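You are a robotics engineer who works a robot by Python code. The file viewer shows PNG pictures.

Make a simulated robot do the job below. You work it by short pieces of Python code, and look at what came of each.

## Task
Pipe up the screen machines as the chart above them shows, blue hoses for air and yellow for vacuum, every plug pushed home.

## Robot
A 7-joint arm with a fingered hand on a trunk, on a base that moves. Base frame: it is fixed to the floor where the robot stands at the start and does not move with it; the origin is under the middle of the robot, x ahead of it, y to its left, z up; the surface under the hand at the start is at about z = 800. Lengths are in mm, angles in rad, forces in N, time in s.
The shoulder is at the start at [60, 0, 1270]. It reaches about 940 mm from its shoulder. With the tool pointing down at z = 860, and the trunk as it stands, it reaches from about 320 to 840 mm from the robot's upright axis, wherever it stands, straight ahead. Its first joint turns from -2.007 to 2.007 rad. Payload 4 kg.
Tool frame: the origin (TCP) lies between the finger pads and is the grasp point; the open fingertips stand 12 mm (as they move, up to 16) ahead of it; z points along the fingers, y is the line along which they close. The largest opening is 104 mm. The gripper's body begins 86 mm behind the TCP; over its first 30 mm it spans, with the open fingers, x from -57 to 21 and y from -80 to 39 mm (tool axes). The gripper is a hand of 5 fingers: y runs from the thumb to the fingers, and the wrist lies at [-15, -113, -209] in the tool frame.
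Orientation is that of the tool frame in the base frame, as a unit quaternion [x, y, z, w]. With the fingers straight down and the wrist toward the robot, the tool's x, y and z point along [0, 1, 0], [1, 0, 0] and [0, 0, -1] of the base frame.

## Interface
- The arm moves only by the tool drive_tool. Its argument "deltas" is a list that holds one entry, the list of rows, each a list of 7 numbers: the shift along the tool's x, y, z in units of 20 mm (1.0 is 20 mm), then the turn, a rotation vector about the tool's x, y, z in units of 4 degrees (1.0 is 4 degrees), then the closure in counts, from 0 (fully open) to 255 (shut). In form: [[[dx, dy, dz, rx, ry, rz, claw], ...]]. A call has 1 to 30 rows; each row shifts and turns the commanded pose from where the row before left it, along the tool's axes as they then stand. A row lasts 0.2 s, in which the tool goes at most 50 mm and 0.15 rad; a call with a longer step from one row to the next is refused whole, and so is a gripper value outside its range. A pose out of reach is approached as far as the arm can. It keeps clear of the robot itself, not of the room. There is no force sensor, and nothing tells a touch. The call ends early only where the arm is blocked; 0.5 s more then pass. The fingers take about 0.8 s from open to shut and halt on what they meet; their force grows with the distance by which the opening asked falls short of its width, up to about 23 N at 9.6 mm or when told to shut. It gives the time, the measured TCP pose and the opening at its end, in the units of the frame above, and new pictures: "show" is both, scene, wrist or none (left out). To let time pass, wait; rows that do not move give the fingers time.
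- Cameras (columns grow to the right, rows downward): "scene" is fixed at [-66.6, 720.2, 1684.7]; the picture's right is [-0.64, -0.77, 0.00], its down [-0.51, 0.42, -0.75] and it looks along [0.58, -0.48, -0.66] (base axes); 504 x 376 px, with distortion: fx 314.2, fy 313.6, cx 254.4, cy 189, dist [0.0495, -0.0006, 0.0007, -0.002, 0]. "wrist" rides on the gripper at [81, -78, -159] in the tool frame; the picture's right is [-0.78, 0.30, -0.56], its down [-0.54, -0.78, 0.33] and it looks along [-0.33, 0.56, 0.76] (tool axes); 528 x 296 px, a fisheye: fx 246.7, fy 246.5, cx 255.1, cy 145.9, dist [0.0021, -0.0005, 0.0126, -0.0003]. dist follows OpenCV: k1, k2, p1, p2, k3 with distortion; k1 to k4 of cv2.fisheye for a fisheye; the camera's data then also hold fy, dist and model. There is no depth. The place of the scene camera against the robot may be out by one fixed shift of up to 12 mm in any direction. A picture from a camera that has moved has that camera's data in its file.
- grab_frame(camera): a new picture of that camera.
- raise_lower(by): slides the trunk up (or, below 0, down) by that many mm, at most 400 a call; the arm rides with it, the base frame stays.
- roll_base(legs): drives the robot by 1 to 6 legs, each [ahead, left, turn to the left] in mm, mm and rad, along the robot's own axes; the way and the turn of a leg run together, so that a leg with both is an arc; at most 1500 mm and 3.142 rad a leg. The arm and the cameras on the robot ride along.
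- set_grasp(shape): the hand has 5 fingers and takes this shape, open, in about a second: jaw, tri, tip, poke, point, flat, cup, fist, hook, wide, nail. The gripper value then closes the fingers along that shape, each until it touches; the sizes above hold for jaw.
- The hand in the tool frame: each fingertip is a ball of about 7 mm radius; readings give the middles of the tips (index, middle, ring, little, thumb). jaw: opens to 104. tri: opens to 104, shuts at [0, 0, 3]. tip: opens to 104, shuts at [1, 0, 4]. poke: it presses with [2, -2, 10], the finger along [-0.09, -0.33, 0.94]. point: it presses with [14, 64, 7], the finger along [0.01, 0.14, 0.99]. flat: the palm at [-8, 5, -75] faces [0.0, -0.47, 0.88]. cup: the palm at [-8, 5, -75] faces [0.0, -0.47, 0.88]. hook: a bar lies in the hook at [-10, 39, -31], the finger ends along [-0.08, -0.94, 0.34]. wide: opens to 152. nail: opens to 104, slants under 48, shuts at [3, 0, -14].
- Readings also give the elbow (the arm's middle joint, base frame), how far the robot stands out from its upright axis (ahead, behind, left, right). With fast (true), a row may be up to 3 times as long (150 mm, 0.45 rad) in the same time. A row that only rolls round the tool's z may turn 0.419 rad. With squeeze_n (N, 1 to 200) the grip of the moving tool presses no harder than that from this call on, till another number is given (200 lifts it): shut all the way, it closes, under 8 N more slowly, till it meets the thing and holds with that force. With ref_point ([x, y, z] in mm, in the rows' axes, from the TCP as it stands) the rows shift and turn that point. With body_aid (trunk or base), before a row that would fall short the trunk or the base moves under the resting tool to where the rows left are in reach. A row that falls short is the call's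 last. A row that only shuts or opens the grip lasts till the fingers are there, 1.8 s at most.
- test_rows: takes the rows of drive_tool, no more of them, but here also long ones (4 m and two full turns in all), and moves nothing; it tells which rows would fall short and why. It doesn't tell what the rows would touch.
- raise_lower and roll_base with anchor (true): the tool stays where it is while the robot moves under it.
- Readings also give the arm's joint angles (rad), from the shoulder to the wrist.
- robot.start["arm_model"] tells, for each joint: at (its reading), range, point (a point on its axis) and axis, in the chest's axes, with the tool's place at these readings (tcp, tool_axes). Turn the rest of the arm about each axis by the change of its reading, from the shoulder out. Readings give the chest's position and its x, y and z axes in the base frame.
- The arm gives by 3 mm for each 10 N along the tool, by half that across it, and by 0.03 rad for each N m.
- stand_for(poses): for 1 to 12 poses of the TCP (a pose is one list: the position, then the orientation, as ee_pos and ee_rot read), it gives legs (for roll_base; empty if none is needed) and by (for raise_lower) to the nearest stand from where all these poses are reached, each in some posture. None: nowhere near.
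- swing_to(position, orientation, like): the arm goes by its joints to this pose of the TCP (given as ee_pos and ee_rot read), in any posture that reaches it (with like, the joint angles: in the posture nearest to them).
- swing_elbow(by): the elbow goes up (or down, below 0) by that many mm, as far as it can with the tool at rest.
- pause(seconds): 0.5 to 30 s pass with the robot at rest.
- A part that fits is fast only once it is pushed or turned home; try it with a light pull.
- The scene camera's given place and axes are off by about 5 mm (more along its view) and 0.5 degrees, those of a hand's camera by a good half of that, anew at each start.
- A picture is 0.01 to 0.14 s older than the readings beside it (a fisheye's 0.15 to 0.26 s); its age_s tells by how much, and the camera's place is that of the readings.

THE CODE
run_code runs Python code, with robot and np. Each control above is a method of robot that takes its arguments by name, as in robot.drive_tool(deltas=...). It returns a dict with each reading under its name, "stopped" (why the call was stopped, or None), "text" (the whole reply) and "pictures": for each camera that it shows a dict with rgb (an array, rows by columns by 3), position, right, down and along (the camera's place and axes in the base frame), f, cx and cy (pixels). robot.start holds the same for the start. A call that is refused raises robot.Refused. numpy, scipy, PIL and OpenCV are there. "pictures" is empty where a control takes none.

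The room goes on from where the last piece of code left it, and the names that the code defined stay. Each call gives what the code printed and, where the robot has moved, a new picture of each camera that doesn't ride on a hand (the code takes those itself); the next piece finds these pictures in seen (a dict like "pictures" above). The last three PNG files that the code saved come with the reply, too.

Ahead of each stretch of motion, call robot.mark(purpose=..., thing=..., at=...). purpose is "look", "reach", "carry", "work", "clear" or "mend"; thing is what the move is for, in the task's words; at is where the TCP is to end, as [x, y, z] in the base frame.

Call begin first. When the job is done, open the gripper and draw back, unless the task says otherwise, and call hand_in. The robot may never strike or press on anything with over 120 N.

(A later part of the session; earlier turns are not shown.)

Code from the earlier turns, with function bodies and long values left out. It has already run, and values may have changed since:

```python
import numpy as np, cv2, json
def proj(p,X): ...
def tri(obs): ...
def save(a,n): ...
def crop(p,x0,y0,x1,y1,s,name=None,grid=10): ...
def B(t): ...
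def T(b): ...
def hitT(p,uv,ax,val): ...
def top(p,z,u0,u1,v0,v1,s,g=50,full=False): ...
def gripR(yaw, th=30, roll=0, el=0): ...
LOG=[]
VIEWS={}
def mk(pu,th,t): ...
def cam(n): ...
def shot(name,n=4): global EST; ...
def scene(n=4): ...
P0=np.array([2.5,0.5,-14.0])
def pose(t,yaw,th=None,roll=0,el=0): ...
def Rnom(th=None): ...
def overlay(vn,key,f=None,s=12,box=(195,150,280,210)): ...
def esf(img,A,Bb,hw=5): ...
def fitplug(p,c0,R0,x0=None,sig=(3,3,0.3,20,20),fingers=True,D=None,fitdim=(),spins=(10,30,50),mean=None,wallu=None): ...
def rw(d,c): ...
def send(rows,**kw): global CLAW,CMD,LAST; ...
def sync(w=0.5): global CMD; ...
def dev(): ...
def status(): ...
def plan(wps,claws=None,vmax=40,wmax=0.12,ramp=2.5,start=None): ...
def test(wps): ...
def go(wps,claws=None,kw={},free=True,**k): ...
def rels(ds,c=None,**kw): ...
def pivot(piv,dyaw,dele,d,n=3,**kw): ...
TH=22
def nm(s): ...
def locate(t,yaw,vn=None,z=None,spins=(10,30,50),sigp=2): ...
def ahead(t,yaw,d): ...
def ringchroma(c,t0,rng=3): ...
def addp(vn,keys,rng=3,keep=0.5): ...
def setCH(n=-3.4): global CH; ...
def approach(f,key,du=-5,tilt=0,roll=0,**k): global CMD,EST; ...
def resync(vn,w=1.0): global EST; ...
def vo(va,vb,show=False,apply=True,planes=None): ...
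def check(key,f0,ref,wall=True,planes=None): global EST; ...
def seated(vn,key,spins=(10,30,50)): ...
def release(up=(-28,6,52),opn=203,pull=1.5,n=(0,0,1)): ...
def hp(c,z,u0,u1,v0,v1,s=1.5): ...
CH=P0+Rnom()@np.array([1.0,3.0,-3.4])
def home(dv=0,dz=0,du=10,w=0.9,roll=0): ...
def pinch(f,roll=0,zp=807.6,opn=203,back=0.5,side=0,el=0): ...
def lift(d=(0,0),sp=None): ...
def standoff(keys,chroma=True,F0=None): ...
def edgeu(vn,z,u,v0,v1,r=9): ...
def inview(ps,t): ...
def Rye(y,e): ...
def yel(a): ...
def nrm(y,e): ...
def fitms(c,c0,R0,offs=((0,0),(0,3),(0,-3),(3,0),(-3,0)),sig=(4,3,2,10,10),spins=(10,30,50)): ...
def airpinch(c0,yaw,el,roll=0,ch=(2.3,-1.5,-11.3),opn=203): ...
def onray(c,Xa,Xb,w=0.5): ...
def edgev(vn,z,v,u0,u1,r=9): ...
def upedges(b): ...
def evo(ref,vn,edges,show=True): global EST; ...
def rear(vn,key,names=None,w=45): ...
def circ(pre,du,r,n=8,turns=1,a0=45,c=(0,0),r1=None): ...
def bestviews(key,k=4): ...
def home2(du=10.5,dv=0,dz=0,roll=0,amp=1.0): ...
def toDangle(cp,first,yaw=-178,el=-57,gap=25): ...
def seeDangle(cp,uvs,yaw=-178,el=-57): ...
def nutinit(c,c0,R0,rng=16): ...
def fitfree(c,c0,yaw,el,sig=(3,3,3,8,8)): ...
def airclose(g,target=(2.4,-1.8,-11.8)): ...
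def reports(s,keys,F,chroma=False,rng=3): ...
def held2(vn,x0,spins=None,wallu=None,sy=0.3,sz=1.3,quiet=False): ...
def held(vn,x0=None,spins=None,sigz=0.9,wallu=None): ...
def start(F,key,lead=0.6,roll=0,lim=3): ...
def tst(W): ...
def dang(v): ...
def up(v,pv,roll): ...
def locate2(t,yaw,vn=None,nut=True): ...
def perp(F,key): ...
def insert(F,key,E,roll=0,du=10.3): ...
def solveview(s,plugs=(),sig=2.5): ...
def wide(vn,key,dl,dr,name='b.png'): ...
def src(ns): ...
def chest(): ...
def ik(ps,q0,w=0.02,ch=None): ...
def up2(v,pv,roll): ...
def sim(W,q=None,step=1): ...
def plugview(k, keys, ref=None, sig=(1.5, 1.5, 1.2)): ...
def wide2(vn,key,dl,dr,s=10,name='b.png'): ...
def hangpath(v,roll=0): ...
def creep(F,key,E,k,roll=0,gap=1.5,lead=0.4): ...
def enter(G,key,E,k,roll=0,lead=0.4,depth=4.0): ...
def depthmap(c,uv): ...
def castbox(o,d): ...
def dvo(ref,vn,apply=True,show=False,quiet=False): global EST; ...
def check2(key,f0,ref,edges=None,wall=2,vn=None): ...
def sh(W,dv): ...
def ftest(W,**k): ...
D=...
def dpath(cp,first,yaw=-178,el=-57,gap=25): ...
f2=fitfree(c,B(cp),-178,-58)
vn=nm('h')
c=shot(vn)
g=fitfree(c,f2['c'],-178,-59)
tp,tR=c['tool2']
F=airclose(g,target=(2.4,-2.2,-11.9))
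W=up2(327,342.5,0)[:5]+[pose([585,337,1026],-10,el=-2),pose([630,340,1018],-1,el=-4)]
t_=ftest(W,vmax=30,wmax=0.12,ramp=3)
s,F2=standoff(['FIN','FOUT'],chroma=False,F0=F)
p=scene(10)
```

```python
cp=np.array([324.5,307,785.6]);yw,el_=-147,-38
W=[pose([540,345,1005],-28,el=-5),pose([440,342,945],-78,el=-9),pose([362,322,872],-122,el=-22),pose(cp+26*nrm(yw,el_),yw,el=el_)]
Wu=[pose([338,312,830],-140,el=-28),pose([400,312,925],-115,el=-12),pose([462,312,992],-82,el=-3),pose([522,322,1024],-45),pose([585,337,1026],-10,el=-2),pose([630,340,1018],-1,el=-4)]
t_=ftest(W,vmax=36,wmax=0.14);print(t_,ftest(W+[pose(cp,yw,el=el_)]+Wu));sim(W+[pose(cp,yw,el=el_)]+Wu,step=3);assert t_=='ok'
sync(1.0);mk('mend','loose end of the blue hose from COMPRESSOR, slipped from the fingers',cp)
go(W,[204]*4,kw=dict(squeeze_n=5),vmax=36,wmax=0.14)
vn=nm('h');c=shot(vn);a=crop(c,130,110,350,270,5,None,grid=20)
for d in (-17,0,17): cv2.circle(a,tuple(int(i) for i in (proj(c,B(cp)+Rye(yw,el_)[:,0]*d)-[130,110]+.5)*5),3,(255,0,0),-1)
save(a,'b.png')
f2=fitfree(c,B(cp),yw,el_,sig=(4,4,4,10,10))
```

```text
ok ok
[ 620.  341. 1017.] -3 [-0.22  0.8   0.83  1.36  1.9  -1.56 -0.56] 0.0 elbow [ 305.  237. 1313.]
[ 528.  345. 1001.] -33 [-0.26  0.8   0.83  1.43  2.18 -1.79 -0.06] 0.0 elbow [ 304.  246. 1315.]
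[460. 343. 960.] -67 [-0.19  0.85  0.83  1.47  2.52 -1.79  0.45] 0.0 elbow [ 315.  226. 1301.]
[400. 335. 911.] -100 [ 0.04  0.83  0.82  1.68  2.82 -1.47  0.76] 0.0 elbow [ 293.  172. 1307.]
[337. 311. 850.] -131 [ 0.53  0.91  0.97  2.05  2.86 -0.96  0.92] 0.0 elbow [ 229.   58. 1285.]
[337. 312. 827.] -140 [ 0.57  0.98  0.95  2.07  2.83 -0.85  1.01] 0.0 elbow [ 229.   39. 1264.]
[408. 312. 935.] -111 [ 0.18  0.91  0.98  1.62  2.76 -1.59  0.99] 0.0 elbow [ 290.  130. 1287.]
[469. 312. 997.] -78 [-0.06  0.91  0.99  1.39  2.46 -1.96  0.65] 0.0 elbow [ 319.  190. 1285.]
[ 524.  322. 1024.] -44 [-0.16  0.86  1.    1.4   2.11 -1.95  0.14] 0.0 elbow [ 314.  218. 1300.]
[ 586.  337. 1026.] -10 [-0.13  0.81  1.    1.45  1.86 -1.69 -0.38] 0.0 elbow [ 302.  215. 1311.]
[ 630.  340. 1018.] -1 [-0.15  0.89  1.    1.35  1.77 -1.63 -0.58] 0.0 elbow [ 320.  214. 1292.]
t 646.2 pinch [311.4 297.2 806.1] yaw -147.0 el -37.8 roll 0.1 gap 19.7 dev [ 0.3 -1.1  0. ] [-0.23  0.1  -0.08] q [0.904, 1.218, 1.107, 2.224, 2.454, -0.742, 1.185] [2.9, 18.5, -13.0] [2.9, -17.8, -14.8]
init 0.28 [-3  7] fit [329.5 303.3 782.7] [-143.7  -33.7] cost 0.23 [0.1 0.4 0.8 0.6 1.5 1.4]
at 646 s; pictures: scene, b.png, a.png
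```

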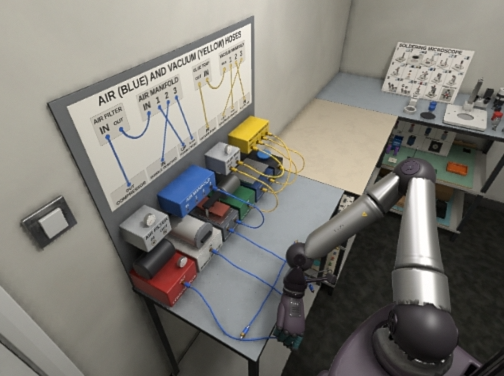

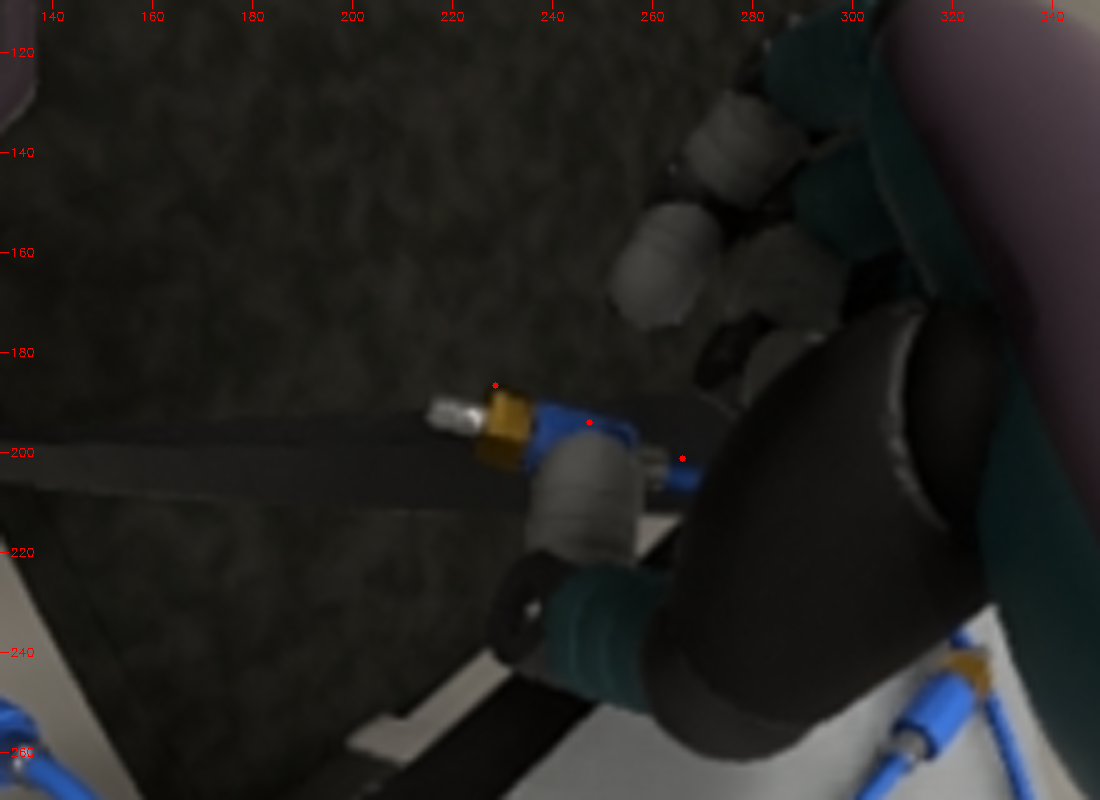

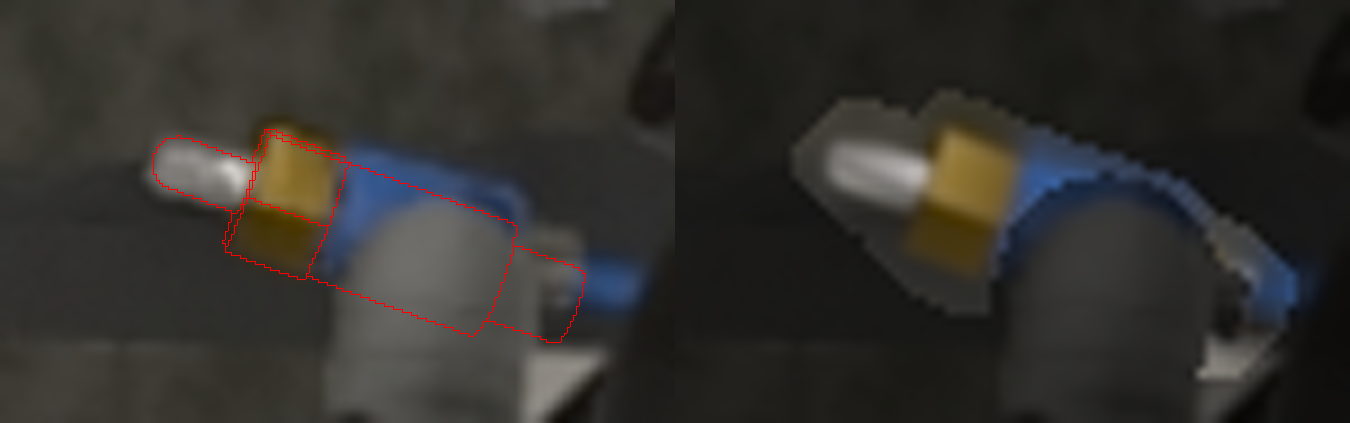

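```python
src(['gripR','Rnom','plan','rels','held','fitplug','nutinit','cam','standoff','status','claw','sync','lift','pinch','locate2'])
print(TH,P0)
vn=nm('m');c=shot(vn,8);p=scene(8)
from PIL import Image
Image.fromarray(c['rgb'].astype(np.uint8)).resize((1584,888),Image.LANCZOS).save('a.png')
Image.fromarray(p['rgb'].astype(np.uint8)).resize((1512,1128),Image.LANCZOS).save('b.png')
status()
```

```text
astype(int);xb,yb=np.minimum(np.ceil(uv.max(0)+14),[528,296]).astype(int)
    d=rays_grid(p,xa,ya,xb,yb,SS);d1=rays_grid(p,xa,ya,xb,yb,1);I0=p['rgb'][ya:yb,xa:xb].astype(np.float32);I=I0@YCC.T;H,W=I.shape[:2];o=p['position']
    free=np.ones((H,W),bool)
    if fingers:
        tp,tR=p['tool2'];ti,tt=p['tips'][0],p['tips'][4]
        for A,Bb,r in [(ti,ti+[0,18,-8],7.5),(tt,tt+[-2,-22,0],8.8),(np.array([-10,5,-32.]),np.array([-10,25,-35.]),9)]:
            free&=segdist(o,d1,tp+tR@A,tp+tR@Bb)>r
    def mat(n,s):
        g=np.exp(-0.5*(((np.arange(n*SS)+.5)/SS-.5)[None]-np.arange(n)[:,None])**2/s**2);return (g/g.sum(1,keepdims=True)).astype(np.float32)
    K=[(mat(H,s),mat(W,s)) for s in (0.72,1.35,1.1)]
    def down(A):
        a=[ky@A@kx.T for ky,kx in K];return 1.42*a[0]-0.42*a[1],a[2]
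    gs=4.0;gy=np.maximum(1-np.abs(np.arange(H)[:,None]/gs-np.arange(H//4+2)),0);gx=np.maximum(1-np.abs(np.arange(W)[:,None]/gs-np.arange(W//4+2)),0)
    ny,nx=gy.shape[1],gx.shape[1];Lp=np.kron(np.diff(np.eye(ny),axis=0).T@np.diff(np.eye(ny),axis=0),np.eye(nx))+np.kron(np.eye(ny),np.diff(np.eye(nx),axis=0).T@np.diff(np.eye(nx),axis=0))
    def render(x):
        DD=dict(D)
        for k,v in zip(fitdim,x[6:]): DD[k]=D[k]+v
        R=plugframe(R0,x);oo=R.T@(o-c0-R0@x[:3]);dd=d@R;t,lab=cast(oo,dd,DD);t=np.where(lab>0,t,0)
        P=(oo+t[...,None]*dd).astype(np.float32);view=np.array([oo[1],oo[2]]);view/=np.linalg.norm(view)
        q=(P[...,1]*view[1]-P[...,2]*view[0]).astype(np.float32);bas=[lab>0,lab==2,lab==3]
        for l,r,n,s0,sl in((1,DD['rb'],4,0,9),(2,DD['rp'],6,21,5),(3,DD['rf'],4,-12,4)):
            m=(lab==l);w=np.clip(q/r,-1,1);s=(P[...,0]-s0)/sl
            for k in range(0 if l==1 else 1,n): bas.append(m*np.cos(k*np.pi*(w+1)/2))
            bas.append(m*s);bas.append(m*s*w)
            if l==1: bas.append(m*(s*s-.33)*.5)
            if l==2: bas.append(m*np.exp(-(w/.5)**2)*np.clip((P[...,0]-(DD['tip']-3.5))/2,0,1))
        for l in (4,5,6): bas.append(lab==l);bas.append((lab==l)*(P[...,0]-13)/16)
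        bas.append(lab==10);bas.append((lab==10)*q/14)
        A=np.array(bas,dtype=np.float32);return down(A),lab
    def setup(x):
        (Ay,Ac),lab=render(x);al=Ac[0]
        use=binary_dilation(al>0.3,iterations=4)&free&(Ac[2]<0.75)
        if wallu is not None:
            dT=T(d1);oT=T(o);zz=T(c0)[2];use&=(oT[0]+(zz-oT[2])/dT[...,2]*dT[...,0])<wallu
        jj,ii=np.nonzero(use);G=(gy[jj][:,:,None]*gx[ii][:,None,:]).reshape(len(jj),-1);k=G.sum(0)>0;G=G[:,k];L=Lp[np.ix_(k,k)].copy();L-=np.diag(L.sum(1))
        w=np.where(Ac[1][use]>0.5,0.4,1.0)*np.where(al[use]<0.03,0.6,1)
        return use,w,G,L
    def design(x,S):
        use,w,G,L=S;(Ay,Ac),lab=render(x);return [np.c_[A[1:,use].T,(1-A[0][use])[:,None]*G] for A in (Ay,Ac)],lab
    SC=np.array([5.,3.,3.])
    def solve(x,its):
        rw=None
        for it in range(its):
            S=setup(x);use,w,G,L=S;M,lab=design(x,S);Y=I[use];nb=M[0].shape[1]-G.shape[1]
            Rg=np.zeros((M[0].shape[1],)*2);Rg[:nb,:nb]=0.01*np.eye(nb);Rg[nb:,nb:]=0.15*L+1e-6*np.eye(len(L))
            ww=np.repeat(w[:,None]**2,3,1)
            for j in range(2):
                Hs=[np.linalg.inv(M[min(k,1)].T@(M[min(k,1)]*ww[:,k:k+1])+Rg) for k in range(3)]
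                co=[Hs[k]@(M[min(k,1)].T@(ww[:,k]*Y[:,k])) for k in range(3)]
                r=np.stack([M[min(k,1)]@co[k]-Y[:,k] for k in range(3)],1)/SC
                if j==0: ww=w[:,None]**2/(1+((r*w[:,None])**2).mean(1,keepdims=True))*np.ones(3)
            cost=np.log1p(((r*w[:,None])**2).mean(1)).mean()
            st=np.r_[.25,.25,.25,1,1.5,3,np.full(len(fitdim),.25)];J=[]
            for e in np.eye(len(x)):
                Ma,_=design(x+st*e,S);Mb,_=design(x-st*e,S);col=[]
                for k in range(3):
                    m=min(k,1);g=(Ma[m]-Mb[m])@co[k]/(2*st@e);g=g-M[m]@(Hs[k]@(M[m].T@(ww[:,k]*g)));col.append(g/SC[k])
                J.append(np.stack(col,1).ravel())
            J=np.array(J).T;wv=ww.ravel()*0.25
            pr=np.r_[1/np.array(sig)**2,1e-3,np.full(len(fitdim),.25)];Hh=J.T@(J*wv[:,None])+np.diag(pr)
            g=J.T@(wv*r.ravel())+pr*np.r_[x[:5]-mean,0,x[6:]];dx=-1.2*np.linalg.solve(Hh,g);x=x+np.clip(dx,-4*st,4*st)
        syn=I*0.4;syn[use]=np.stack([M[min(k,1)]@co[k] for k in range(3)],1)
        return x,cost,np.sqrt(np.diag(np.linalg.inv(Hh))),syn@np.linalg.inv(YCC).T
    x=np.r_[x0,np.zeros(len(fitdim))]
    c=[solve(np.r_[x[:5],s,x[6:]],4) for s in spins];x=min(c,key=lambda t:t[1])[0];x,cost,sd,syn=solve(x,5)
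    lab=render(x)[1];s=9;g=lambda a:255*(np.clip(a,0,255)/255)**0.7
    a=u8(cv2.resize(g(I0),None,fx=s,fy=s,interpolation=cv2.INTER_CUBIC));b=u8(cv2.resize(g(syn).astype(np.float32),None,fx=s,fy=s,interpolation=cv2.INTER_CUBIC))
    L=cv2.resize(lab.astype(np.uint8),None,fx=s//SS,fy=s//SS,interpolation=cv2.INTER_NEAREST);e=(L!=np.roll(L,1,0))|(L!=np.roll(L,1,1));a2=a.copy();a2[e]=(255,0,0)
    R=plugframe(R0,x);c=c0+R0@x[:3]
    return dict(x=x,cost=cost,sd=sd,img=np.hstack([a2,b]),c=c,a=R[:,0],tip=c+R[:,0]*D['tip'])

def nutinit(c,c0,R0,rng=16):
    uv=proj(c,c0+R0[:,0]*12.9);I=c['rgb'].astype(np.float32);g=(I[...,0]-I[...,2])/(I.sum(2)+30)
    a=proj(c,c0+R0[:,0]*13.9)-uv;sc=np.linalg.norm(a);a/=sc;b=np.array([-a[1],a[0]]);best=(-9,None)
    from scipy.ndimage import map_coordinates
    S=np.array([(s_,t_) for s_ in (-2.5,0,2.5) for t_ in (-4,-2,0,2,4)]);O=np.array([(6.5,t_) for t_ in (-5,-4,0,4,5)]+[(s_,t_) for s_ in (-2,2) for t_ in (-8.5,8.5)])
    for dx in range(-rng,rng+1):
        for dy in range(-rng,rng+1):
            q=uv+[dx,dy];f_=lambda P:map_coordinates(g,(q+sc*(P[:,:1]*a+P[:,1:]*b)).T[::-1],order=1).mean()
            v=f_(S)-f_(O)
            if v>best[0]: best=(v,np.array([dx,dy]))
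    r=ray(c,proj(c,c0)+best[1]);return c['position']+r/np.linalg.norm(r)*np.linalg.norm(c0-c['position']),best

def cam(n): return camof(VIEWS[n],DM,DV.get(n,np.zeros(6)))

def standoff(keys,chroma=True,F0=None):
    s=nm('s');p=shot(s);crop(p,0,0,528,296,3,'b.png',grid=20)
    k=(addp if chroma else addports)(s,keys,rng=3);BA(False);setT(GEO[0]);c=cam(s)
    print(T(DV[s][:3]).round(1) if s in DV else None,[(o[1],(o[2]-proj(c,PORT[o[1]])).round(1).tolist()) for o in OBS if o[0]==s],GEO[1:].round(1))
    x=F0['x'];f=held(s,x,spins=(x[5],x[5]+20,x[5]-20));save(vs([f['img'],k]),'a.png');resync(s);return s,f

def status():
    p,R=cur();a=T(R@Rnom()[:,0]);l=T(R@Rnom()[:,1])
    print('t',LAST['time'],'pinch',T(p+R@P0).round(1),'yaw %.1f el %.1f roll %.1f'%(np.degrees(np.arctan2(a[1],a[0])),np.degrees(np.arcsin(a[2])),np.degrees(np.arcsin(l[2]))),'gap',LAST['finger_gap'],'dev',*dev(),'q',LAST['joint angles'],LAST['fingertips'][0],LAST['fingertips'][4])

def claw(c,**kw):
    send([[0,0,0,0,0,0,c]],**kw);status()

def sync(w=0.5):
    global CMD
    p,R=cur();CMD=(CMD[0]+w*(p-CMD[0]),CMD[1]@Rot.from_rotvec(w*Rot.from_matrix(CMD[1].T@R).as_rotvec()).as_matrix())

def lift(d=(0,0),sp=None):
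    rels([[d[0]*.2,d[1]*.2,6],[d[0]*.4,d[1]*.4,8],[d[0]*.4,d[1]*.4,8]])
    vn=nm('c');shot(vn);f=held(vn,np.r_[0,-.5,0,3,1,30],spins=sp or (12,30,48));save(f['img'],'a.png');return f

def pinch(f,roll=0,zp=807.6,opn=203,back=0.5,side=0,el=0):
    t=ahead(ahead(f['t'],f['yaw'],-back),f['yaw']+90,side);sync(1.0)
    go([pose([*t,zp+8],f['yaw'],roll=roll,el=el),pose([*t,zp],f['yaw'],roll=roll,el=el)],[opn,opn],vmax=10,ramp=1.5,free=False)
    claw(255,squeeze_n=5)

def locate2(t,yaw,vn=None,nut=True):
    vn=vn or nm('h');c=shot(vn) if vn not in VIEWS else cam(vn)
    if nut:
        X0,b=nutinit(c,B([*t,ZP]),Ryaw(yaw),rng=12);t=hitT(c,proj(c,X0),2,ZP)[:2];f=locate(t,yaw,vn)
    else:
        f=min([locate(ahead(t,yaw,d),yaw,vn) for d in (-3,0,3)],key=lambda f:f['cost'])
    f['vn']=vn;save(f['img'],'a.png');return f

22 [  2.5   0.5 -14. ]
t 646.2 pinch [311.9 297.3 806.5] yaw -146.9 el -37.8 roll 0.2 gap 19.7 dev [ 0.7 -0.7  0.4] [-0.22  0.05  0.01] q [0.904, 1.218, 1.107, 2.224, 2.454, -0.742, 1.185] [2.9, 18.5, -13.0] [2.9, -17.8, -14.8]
at 646 s; pictures: a.png, b.png
```

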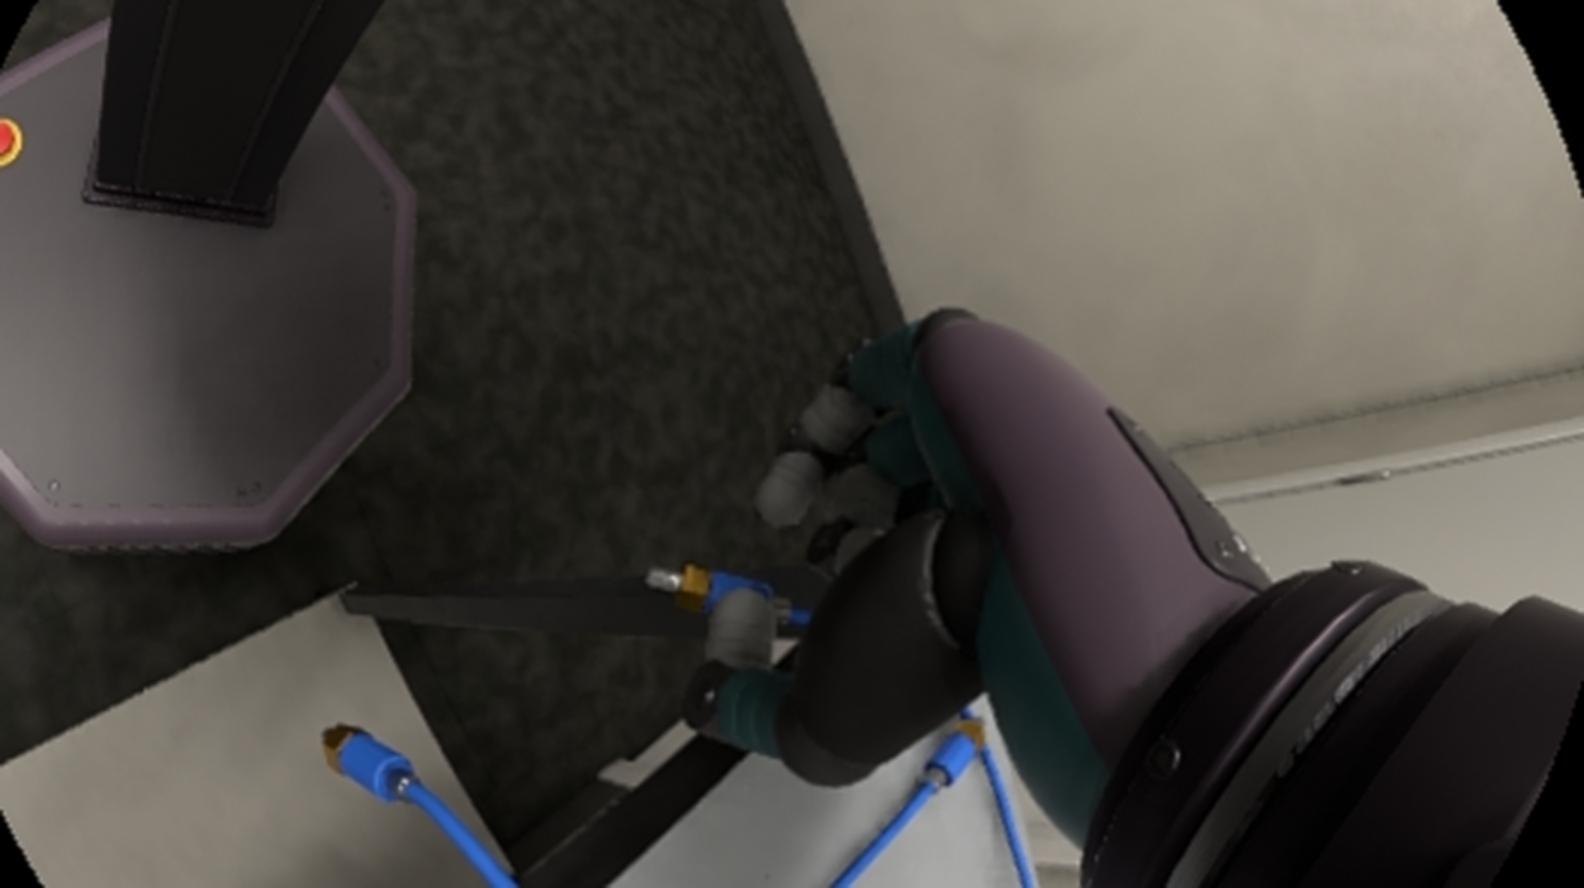

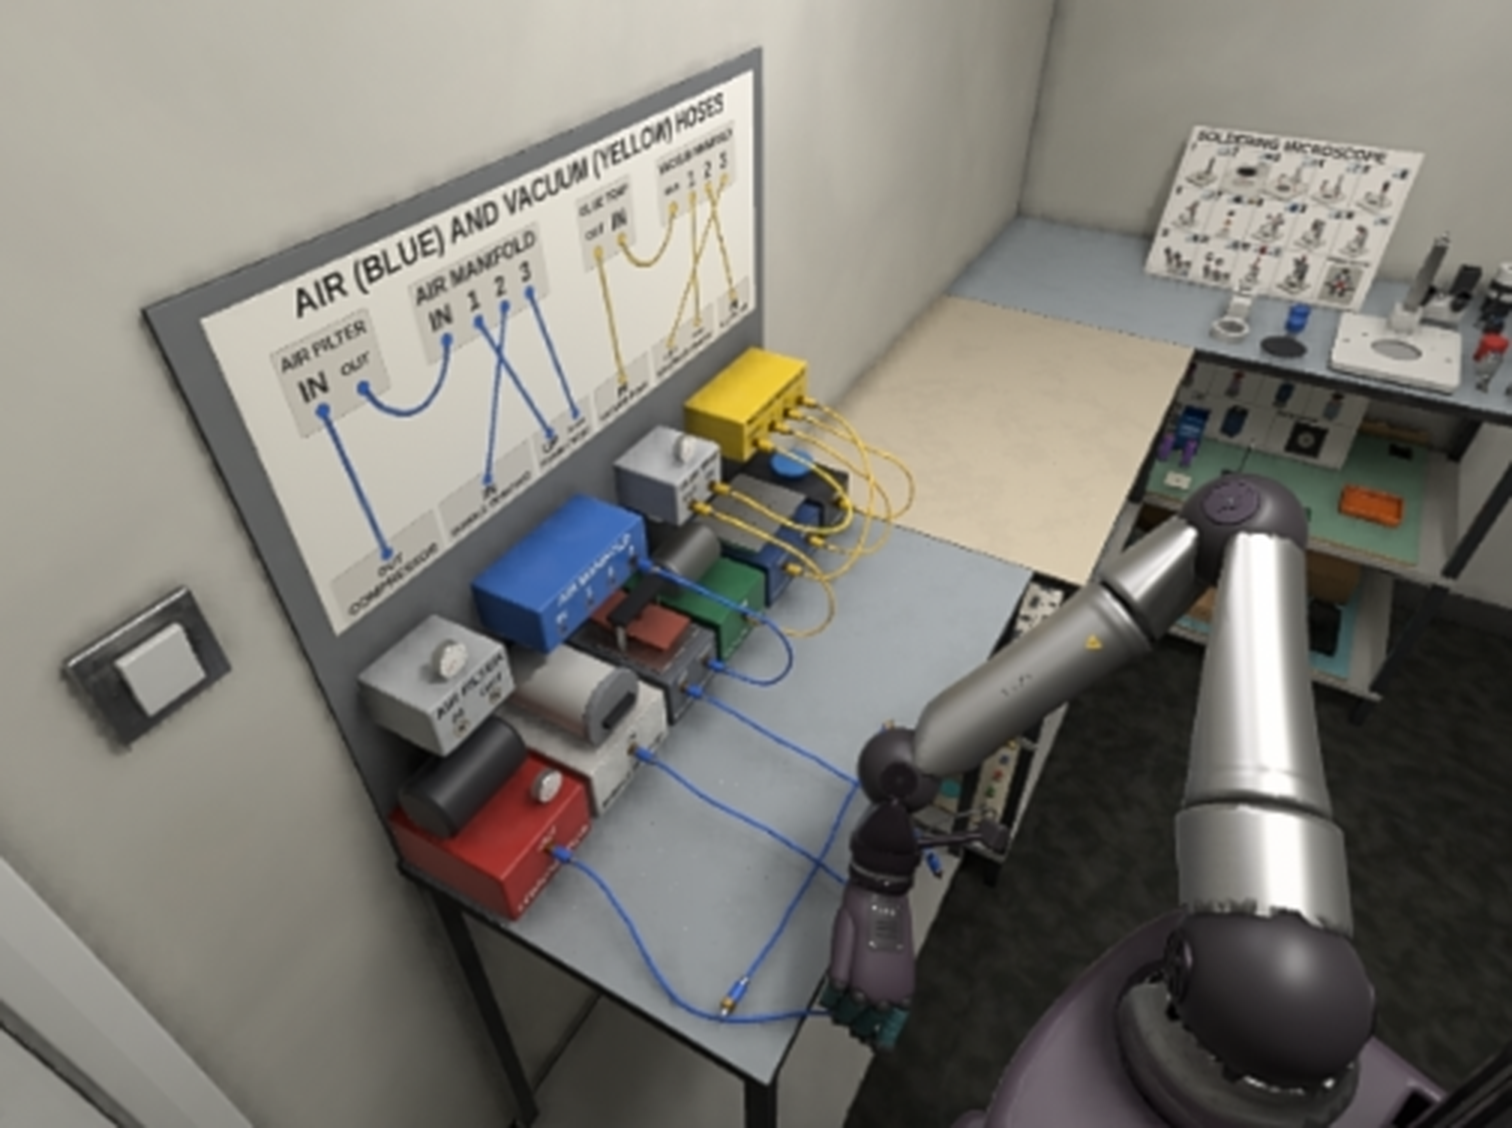

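```python
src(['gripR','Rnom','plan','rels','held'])
c=cam(vn)
f3=fitfree(c,f2['c'],-141,-34)
crop(c,200,170,290,230,14,'b.png',grid=5)
print([k for k in VIEWS][-8:])
```

```text
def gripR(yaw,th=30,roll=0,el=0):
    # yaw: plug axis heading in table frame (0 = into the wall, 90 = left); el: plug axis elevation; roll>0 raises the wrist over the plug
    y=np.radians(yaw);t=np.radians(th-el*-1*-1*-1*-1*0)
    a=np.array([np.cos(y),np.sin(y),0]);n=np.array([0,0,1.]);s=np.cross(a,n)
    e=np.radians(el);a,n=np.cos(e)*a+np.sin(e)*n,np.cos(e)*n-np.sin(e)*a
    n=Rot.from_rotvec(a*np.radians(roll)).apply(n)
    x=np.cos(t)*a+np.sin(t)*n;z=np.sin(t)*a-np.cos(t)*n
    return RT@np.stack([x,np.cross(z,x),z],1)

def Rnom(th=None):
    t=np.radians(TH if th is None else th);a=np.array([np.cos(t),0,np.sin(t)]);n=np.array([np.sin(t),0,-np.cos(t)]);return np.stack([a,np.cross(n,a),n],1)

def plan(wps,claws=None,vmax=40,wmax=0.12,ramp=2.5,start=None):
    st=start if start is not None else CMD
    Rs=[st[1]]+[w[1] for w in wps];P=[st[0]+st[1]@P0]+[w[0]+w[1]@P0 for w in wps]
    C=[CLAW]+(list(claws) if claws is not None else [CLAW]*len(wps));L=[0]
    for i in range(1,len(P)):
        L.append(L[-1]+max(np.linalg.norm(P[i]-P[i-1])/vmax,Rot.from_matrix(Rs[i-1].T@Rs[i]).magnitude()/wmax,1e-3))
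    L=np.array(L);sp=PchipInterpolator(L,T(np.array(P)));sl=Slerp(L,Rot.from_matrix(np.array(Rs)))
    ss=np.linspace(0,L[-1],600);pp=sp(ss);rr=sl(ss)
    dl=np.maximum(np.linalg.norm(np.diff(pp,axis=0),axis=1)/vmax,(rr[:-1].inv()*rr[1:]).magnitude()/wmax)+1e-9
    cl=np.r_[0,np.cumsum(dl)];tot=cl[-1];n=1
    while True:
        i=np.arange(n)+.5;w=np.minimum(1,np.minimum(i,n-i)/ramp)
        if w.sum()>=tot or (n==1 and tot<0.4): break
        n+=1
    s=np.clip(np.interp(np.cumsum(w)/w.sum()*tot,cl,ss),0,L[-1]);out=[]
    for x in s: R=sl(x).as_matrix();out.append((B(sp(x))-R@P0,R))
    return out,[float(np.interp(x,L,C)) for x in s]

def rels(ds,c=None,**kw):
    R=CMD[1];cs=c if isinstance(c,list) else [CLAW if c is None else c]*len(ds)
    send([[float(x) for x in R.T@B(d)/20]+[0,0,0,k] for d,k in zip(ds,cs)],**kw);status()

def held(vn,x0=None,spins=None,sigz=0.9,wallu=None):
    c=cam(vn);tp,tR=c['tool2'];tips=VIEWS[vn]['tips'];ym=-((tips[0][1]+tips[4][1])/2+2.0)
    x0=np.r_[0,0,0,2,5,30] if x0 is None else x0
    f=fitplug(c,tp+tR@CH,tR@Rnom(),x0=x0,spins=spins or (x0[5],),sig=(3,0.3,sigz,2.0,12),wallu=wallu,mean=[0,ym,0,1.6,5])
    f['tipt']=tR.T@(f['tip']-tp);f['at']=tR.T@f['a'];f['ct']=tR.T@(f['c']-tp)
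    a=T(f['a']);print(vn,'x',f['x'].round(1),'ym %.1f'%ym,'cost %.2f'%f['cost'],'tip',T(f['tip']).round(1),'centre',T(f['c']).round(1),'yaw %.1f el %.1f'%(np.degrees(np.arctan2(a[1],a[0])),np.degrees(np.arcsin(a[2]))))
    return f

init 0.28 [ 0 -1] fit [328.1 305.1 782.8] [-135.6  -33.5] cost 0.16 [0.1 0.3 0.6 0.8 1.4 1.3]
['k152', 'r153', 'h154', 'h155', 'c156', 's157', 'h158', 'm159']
at 646 s; pictures: a.png, b.png
```

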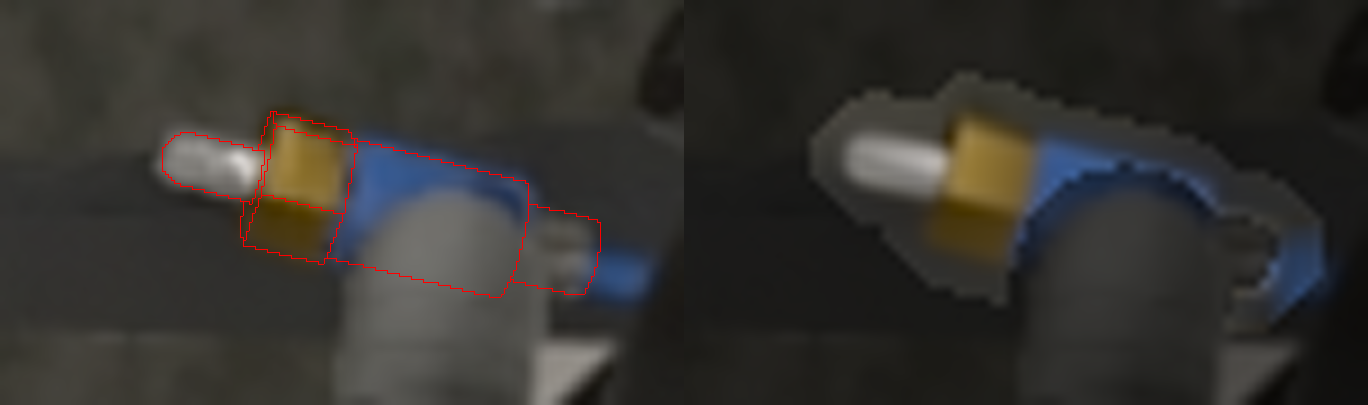

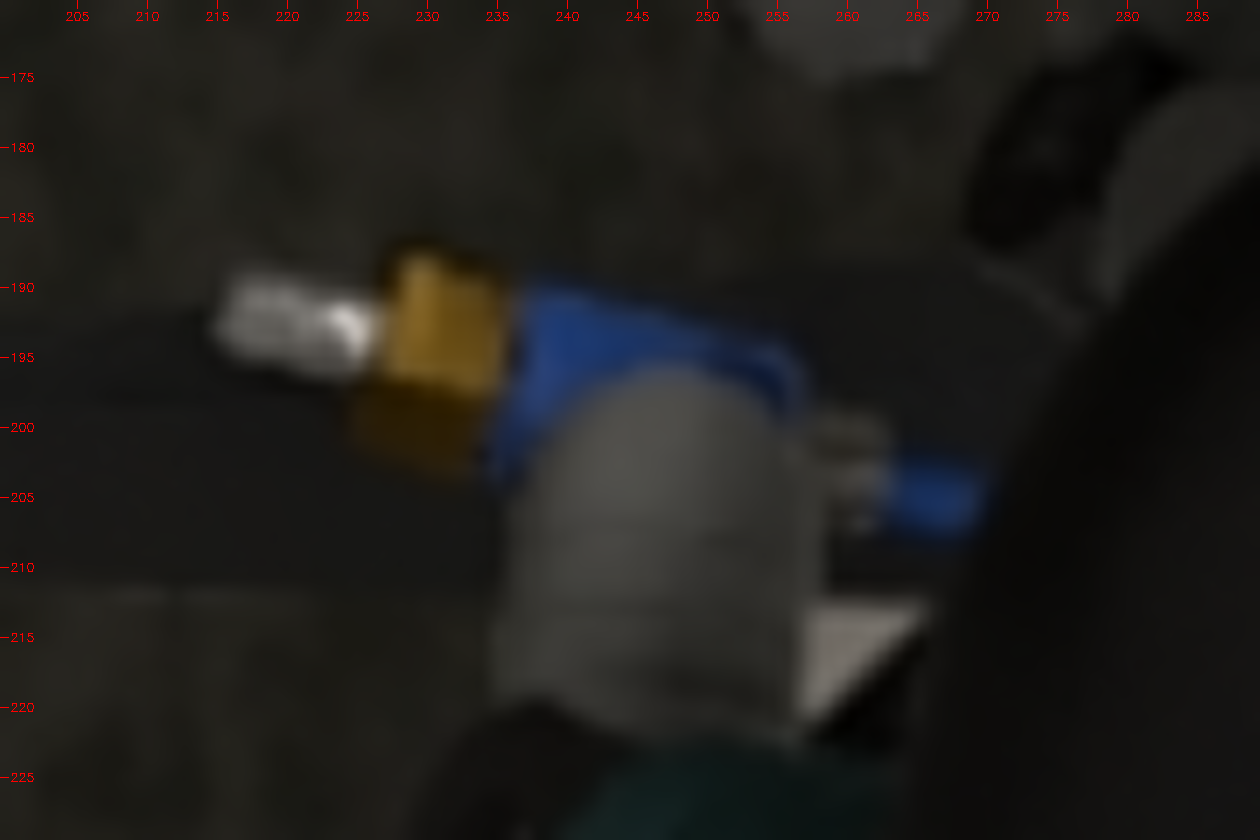

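```python
for uv in [(255,340.3),(262,339.5),(268,338.5),(273,337.5)]: print(hitT(p,uv,2,803).round(1))
TS=[((2.9,-17.8,-14.8),7),((1,-29,-15),8.5),((1,-40,-15),9),((0,-42,-28),10),((0,-42,-42),11),((0,-40,-60),15),((2.9,18.5,-13),7),((2.9,36,-21),8),((-10,5,-32),9),((-10,25,-35),9),((-28,10,-35),9),((-43,10,-45),9)]
def clr(pp,R):
    o=[]
    for q,r in TS:
        X=T(pp+R@np.array(q,float));du=max(356-X[0],0);dz=max(X[2]-799.6,0);o.append(np.hypot(du,dz)-r)
    return np.round(o,0)
for yaw in (-138,-143,-148):
  for roll in (0,10,20,28):
    R=gripR(yaw,TH,roll,-34);pp=f3['c']-R@np.array([2.3,-1.5,-11.0]);n=R@Rnom()[:,2]
    print(yaw,roll,clr(pp,R),ftest([(pp+9*n,R),(pp,R)],vmax=10,ramp=1.5))
for w in Wu:
    a=T(w[1]@Rnom()[:,0]);print(T(w[0]+w[1]@P0).round(0),np.round(yel(w[1]@Rnom()[:,0]),0))
```

```text
[381.7 358.3 803. ]
[366.  347.2 803. ]
[352.9 336.8 803. ]
[342.1 327.8 803. ]
-138 0 [11.  1. -7. -8.  4. 18. 35. 47. 18. 32. 13. 18.] ok
-138 10 [13.  3. -4. -1. 11. 25. 34. 45. 19. 31. 12. 16.] ok
-138 20 [15.  6.  0.  6. 18. 32. 32. 42. 20. 30. 11. 15.] ok
-138 28 [16.  9.  4. 12. 24. 37. 30. 39. 20. 29. 10. 13.] ok
-143 0 [12.  2. -5. -5.  5. 18. 34. 45. 17. 30. 11. 17.] ok
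-143 10 [14.  5. -1.  1. 12. 26. 32. 42. 18. 29. 10. 16.] ok
-143 20 [16.  8.  3.  9. 20. 33. 30. 39. 18. 27.  8. 14.] ok
-143 28 [18. 11.  7. 14. 26. 38. 29. 36. 18. 26.  7. 12.] ok
-148 0 [13.  4. -2. -2.  6. 20. 32. 42. 17. 28.  9. 17.] ok
-148 10 [15.  7.  2.  4. 14. 27. 31. 39. 17. 26.  8. 15.] ok
-148 20 [17. 10.  6. 11. 22. 34. 29. 36. 17. 25.  6. 13.] ok
-148 28 [19. 13. 10. 16. 27. 39. 27. 33. 17. 23.  5. 11.] ok
[338. 312. 830.] [-140.  -28.]
[400. 312. 925.] [-115.  -12.]
[462. 312. 992.] [-82.  -3.]
[ 522.  322. 1024.] [-45.  -0.]
[ 585.  337. 1026.] [-10.  -2.]
[ 630.  340. 1018.] [-1. -4.]
at 646 s; pictures: scene
```

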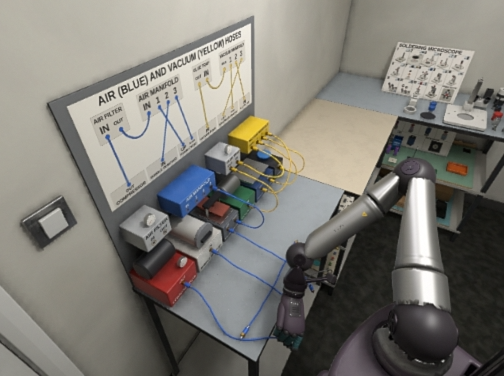

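```python
mk('mend','blue compressor hose, loose plug',T(f3['c']))
airpinch(f3['c'],-144,-34,roll=20,ch=(2.3,-1.5,-10.8))
vn=nm('g');c=shot(vn,6);g=fitfree(c,f3['c'],-139,-34)
tp,tR=c['tool2'];print((tR.T@(g['c']-tp)).round(1),(Rnom().T@tR.T@g['a']).round(2))
crop(c,170,120,350,240,8,'b.png',grid=10)
```

```text
t 647.5 pinch [325.1 309.4 786.3] yaw -144.0 el -34.2 roll 16.4 gap 19.7 dev [-1.   2.2  1.2] [ 0.11 -0.17 -0.03] q [0.524, 0.913, 0.85, 2.332, 2.26, -0.295, 1.651] [2.9, 18.5, -13.0] [2.9, -17.8, -14.8]
init 0.25 [-1  0] fit [329.2 306.1 782.1] [-136.4  -38.1] cost 0.39 [0.1 0.1 0.3 0.3 0.9 1. ]
[ 1.9 -2.3 -8.7] [ 0.99  0.07 -0.1 ]
at 648 s; pictures: scene, a.png, b.png
```

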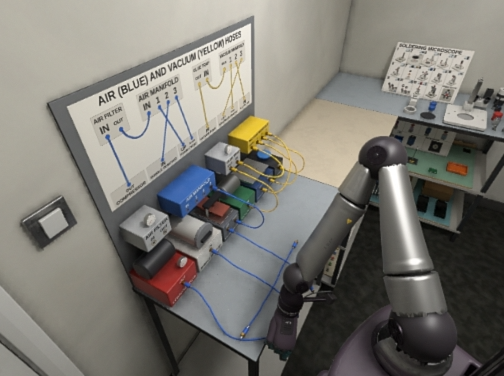

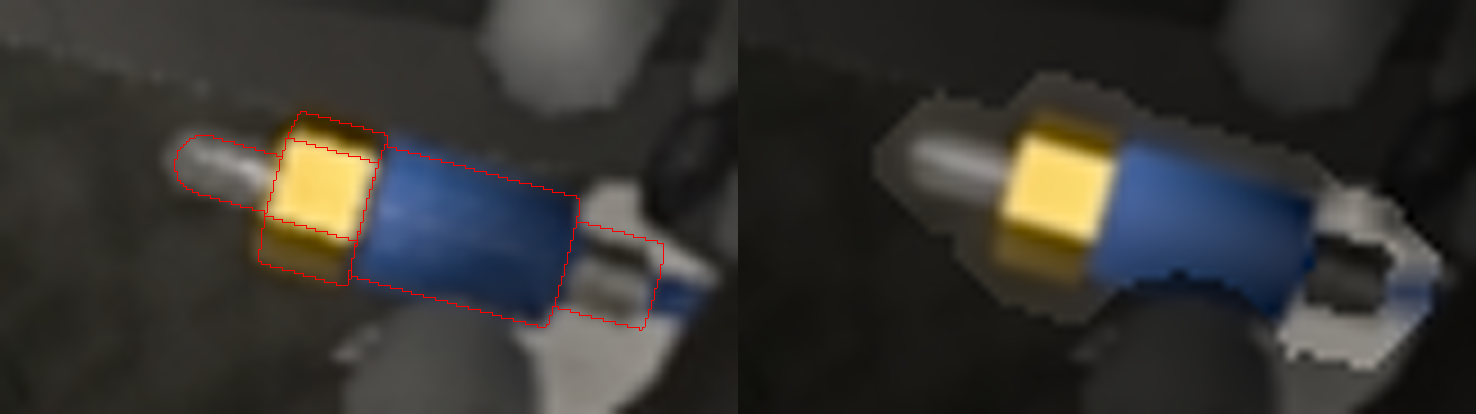

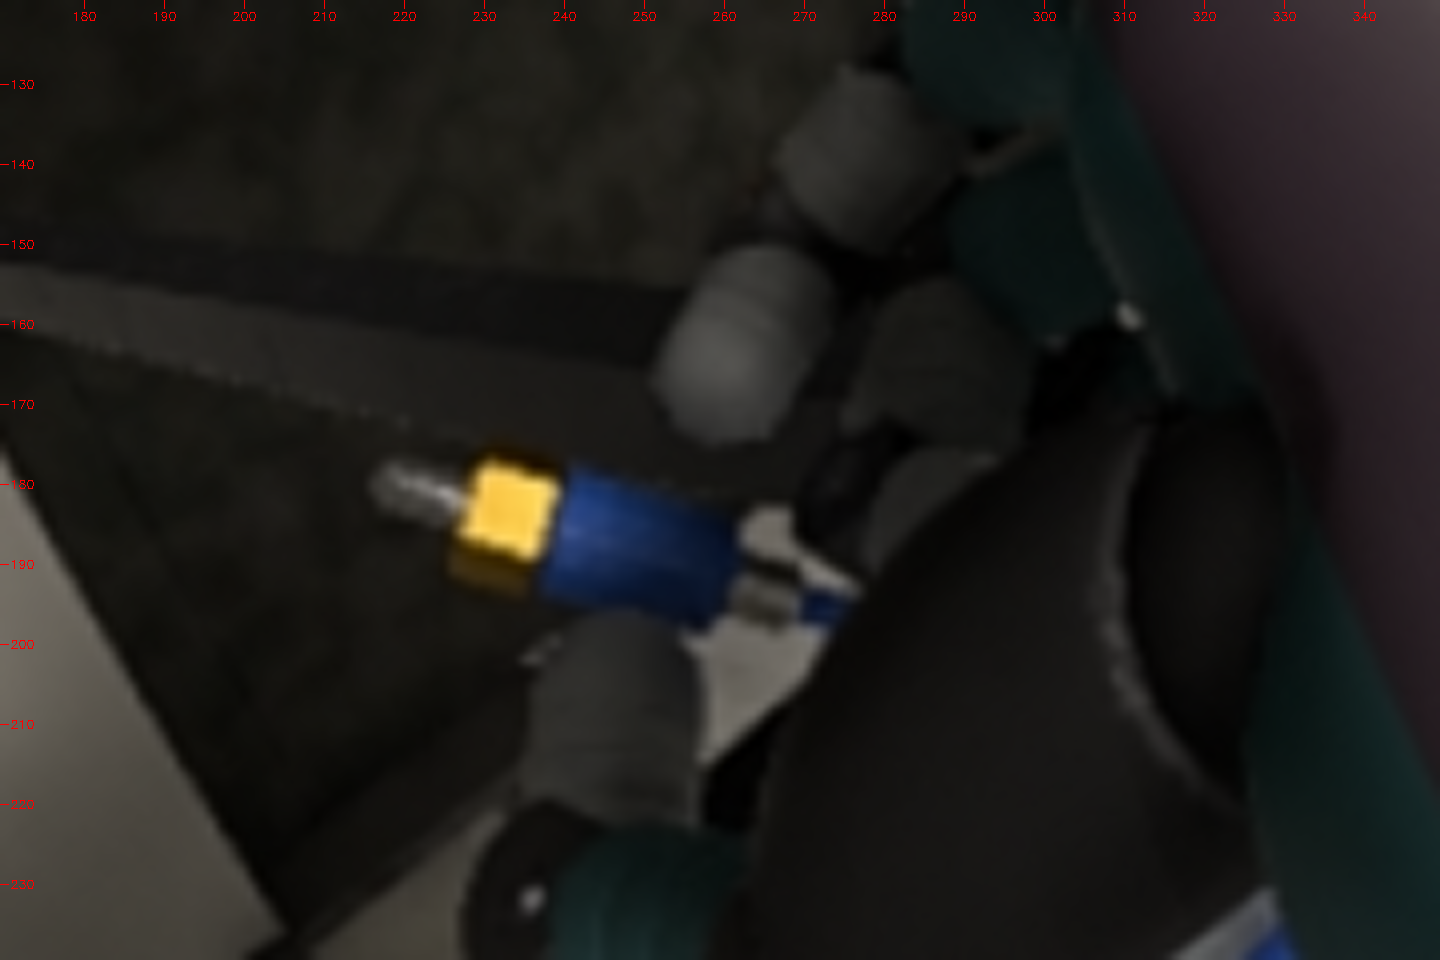

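```python
c1=cam('m159');X,e=tri([(c1,proj(c1,f3['c'])),(c,proj(c,g['c']))]);print(T(X).round(1),e,(tR.T@(X-tp)).round(1))
print(CH, D)
```

```text
[328.7 305.8 782.2] [array([0.3, 0.2]), array([-0.4, -0.3])] [ 2.4 -2.4 -8.9]
[  2.15352144  -2.5        -10.4729683 ] [(array([ 254.20419565,  454.08553354, 1057.7939183 ]), array([[ 0.69539643,  0.38859348,  0.60449889],
       [ 0.29327522, -0.9214093 ,  0.25494026],
       [ 0.65605903, -0.        , -0.75470958]])), (array([333.04647552, 481.81805155, 944.62564435]), array([[ 0.80371562,  0.37245349,  0.46402543],
       [ 0.32255418, -0.92805086,  0.18622674],
       [ 0.5       ,  0.        , -0.8660254 ]])), (array([389.59171879, 502.21286575, 873.08290955]), array([[ 0.86636961,  0.35620004,  0.35003604],
       [ 0.33026292, -0.93440972,  0.13343488],
       [ 0.37460659,  0.        , -0.92718385]])), (array([423.17378873, 511.77199867, 840.88080415]), array([[ 0.89938928,  0.33983809,  0.2749709 ],
       [ 0.32498878, -0.94048396,  0.09935904],
       [ 0.2923717 , -0.        , -0.95630476]])), (array([471.76731621, 530.31448305, 838.79644146]), array([[ 0.91637941,  0.33983809,  0.21156286],
       [ 0.33112806, -0.94048396,  0.07644694],
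       [ 0.22495105,  0.        , -0.97437006]]))]
at 648 s; pictures: none, as the robot has not moved
```

```python
g['c']=X
F=airclose(g)
c=cam([k for k in VIEWS][-1]);crop(c,170,120,350,240,8,'b.png',grid=10)
```

```text
shift [ 1.2 -0.9 -2.5]
t 648.6 pinch [327.7 307.2 783.6] yaw -144.0 el -34.3 roll 16.5 gap 16.5 dev [0.4 1.  1. ] [ 0.11 -0.29 -0.02] q [0.525, 0.922, 0.843, 2.325, 2.255, -0.295, 1.644] [3.0, 14.9, -14.7] [3.1, -15.4, -16.2]
t 649.9 pinch [327.7 307.3 783.6] yaw -144.0 el -34.3 roll 16.5 gap 7.3 dev [0.4 1.1 1. ] [ 0.11 -0.29 -0.02] q [0.525, 0.922, 0.843, 2.325, 2.255, -0.295, 1.644] [2.9, 10.1, -13.8] [2.2, -12.7, -14.8]
c161 x [-1.  -0.8  1.2  3.9 -3.4 12.1] ym -0.7 cost 0.50 tip [314.8 291.  766.7] centre [330.4 305.1 782. ] yaw -138.0 el -36.0
at 650 s; pictures: scene, a.png, b.png
```

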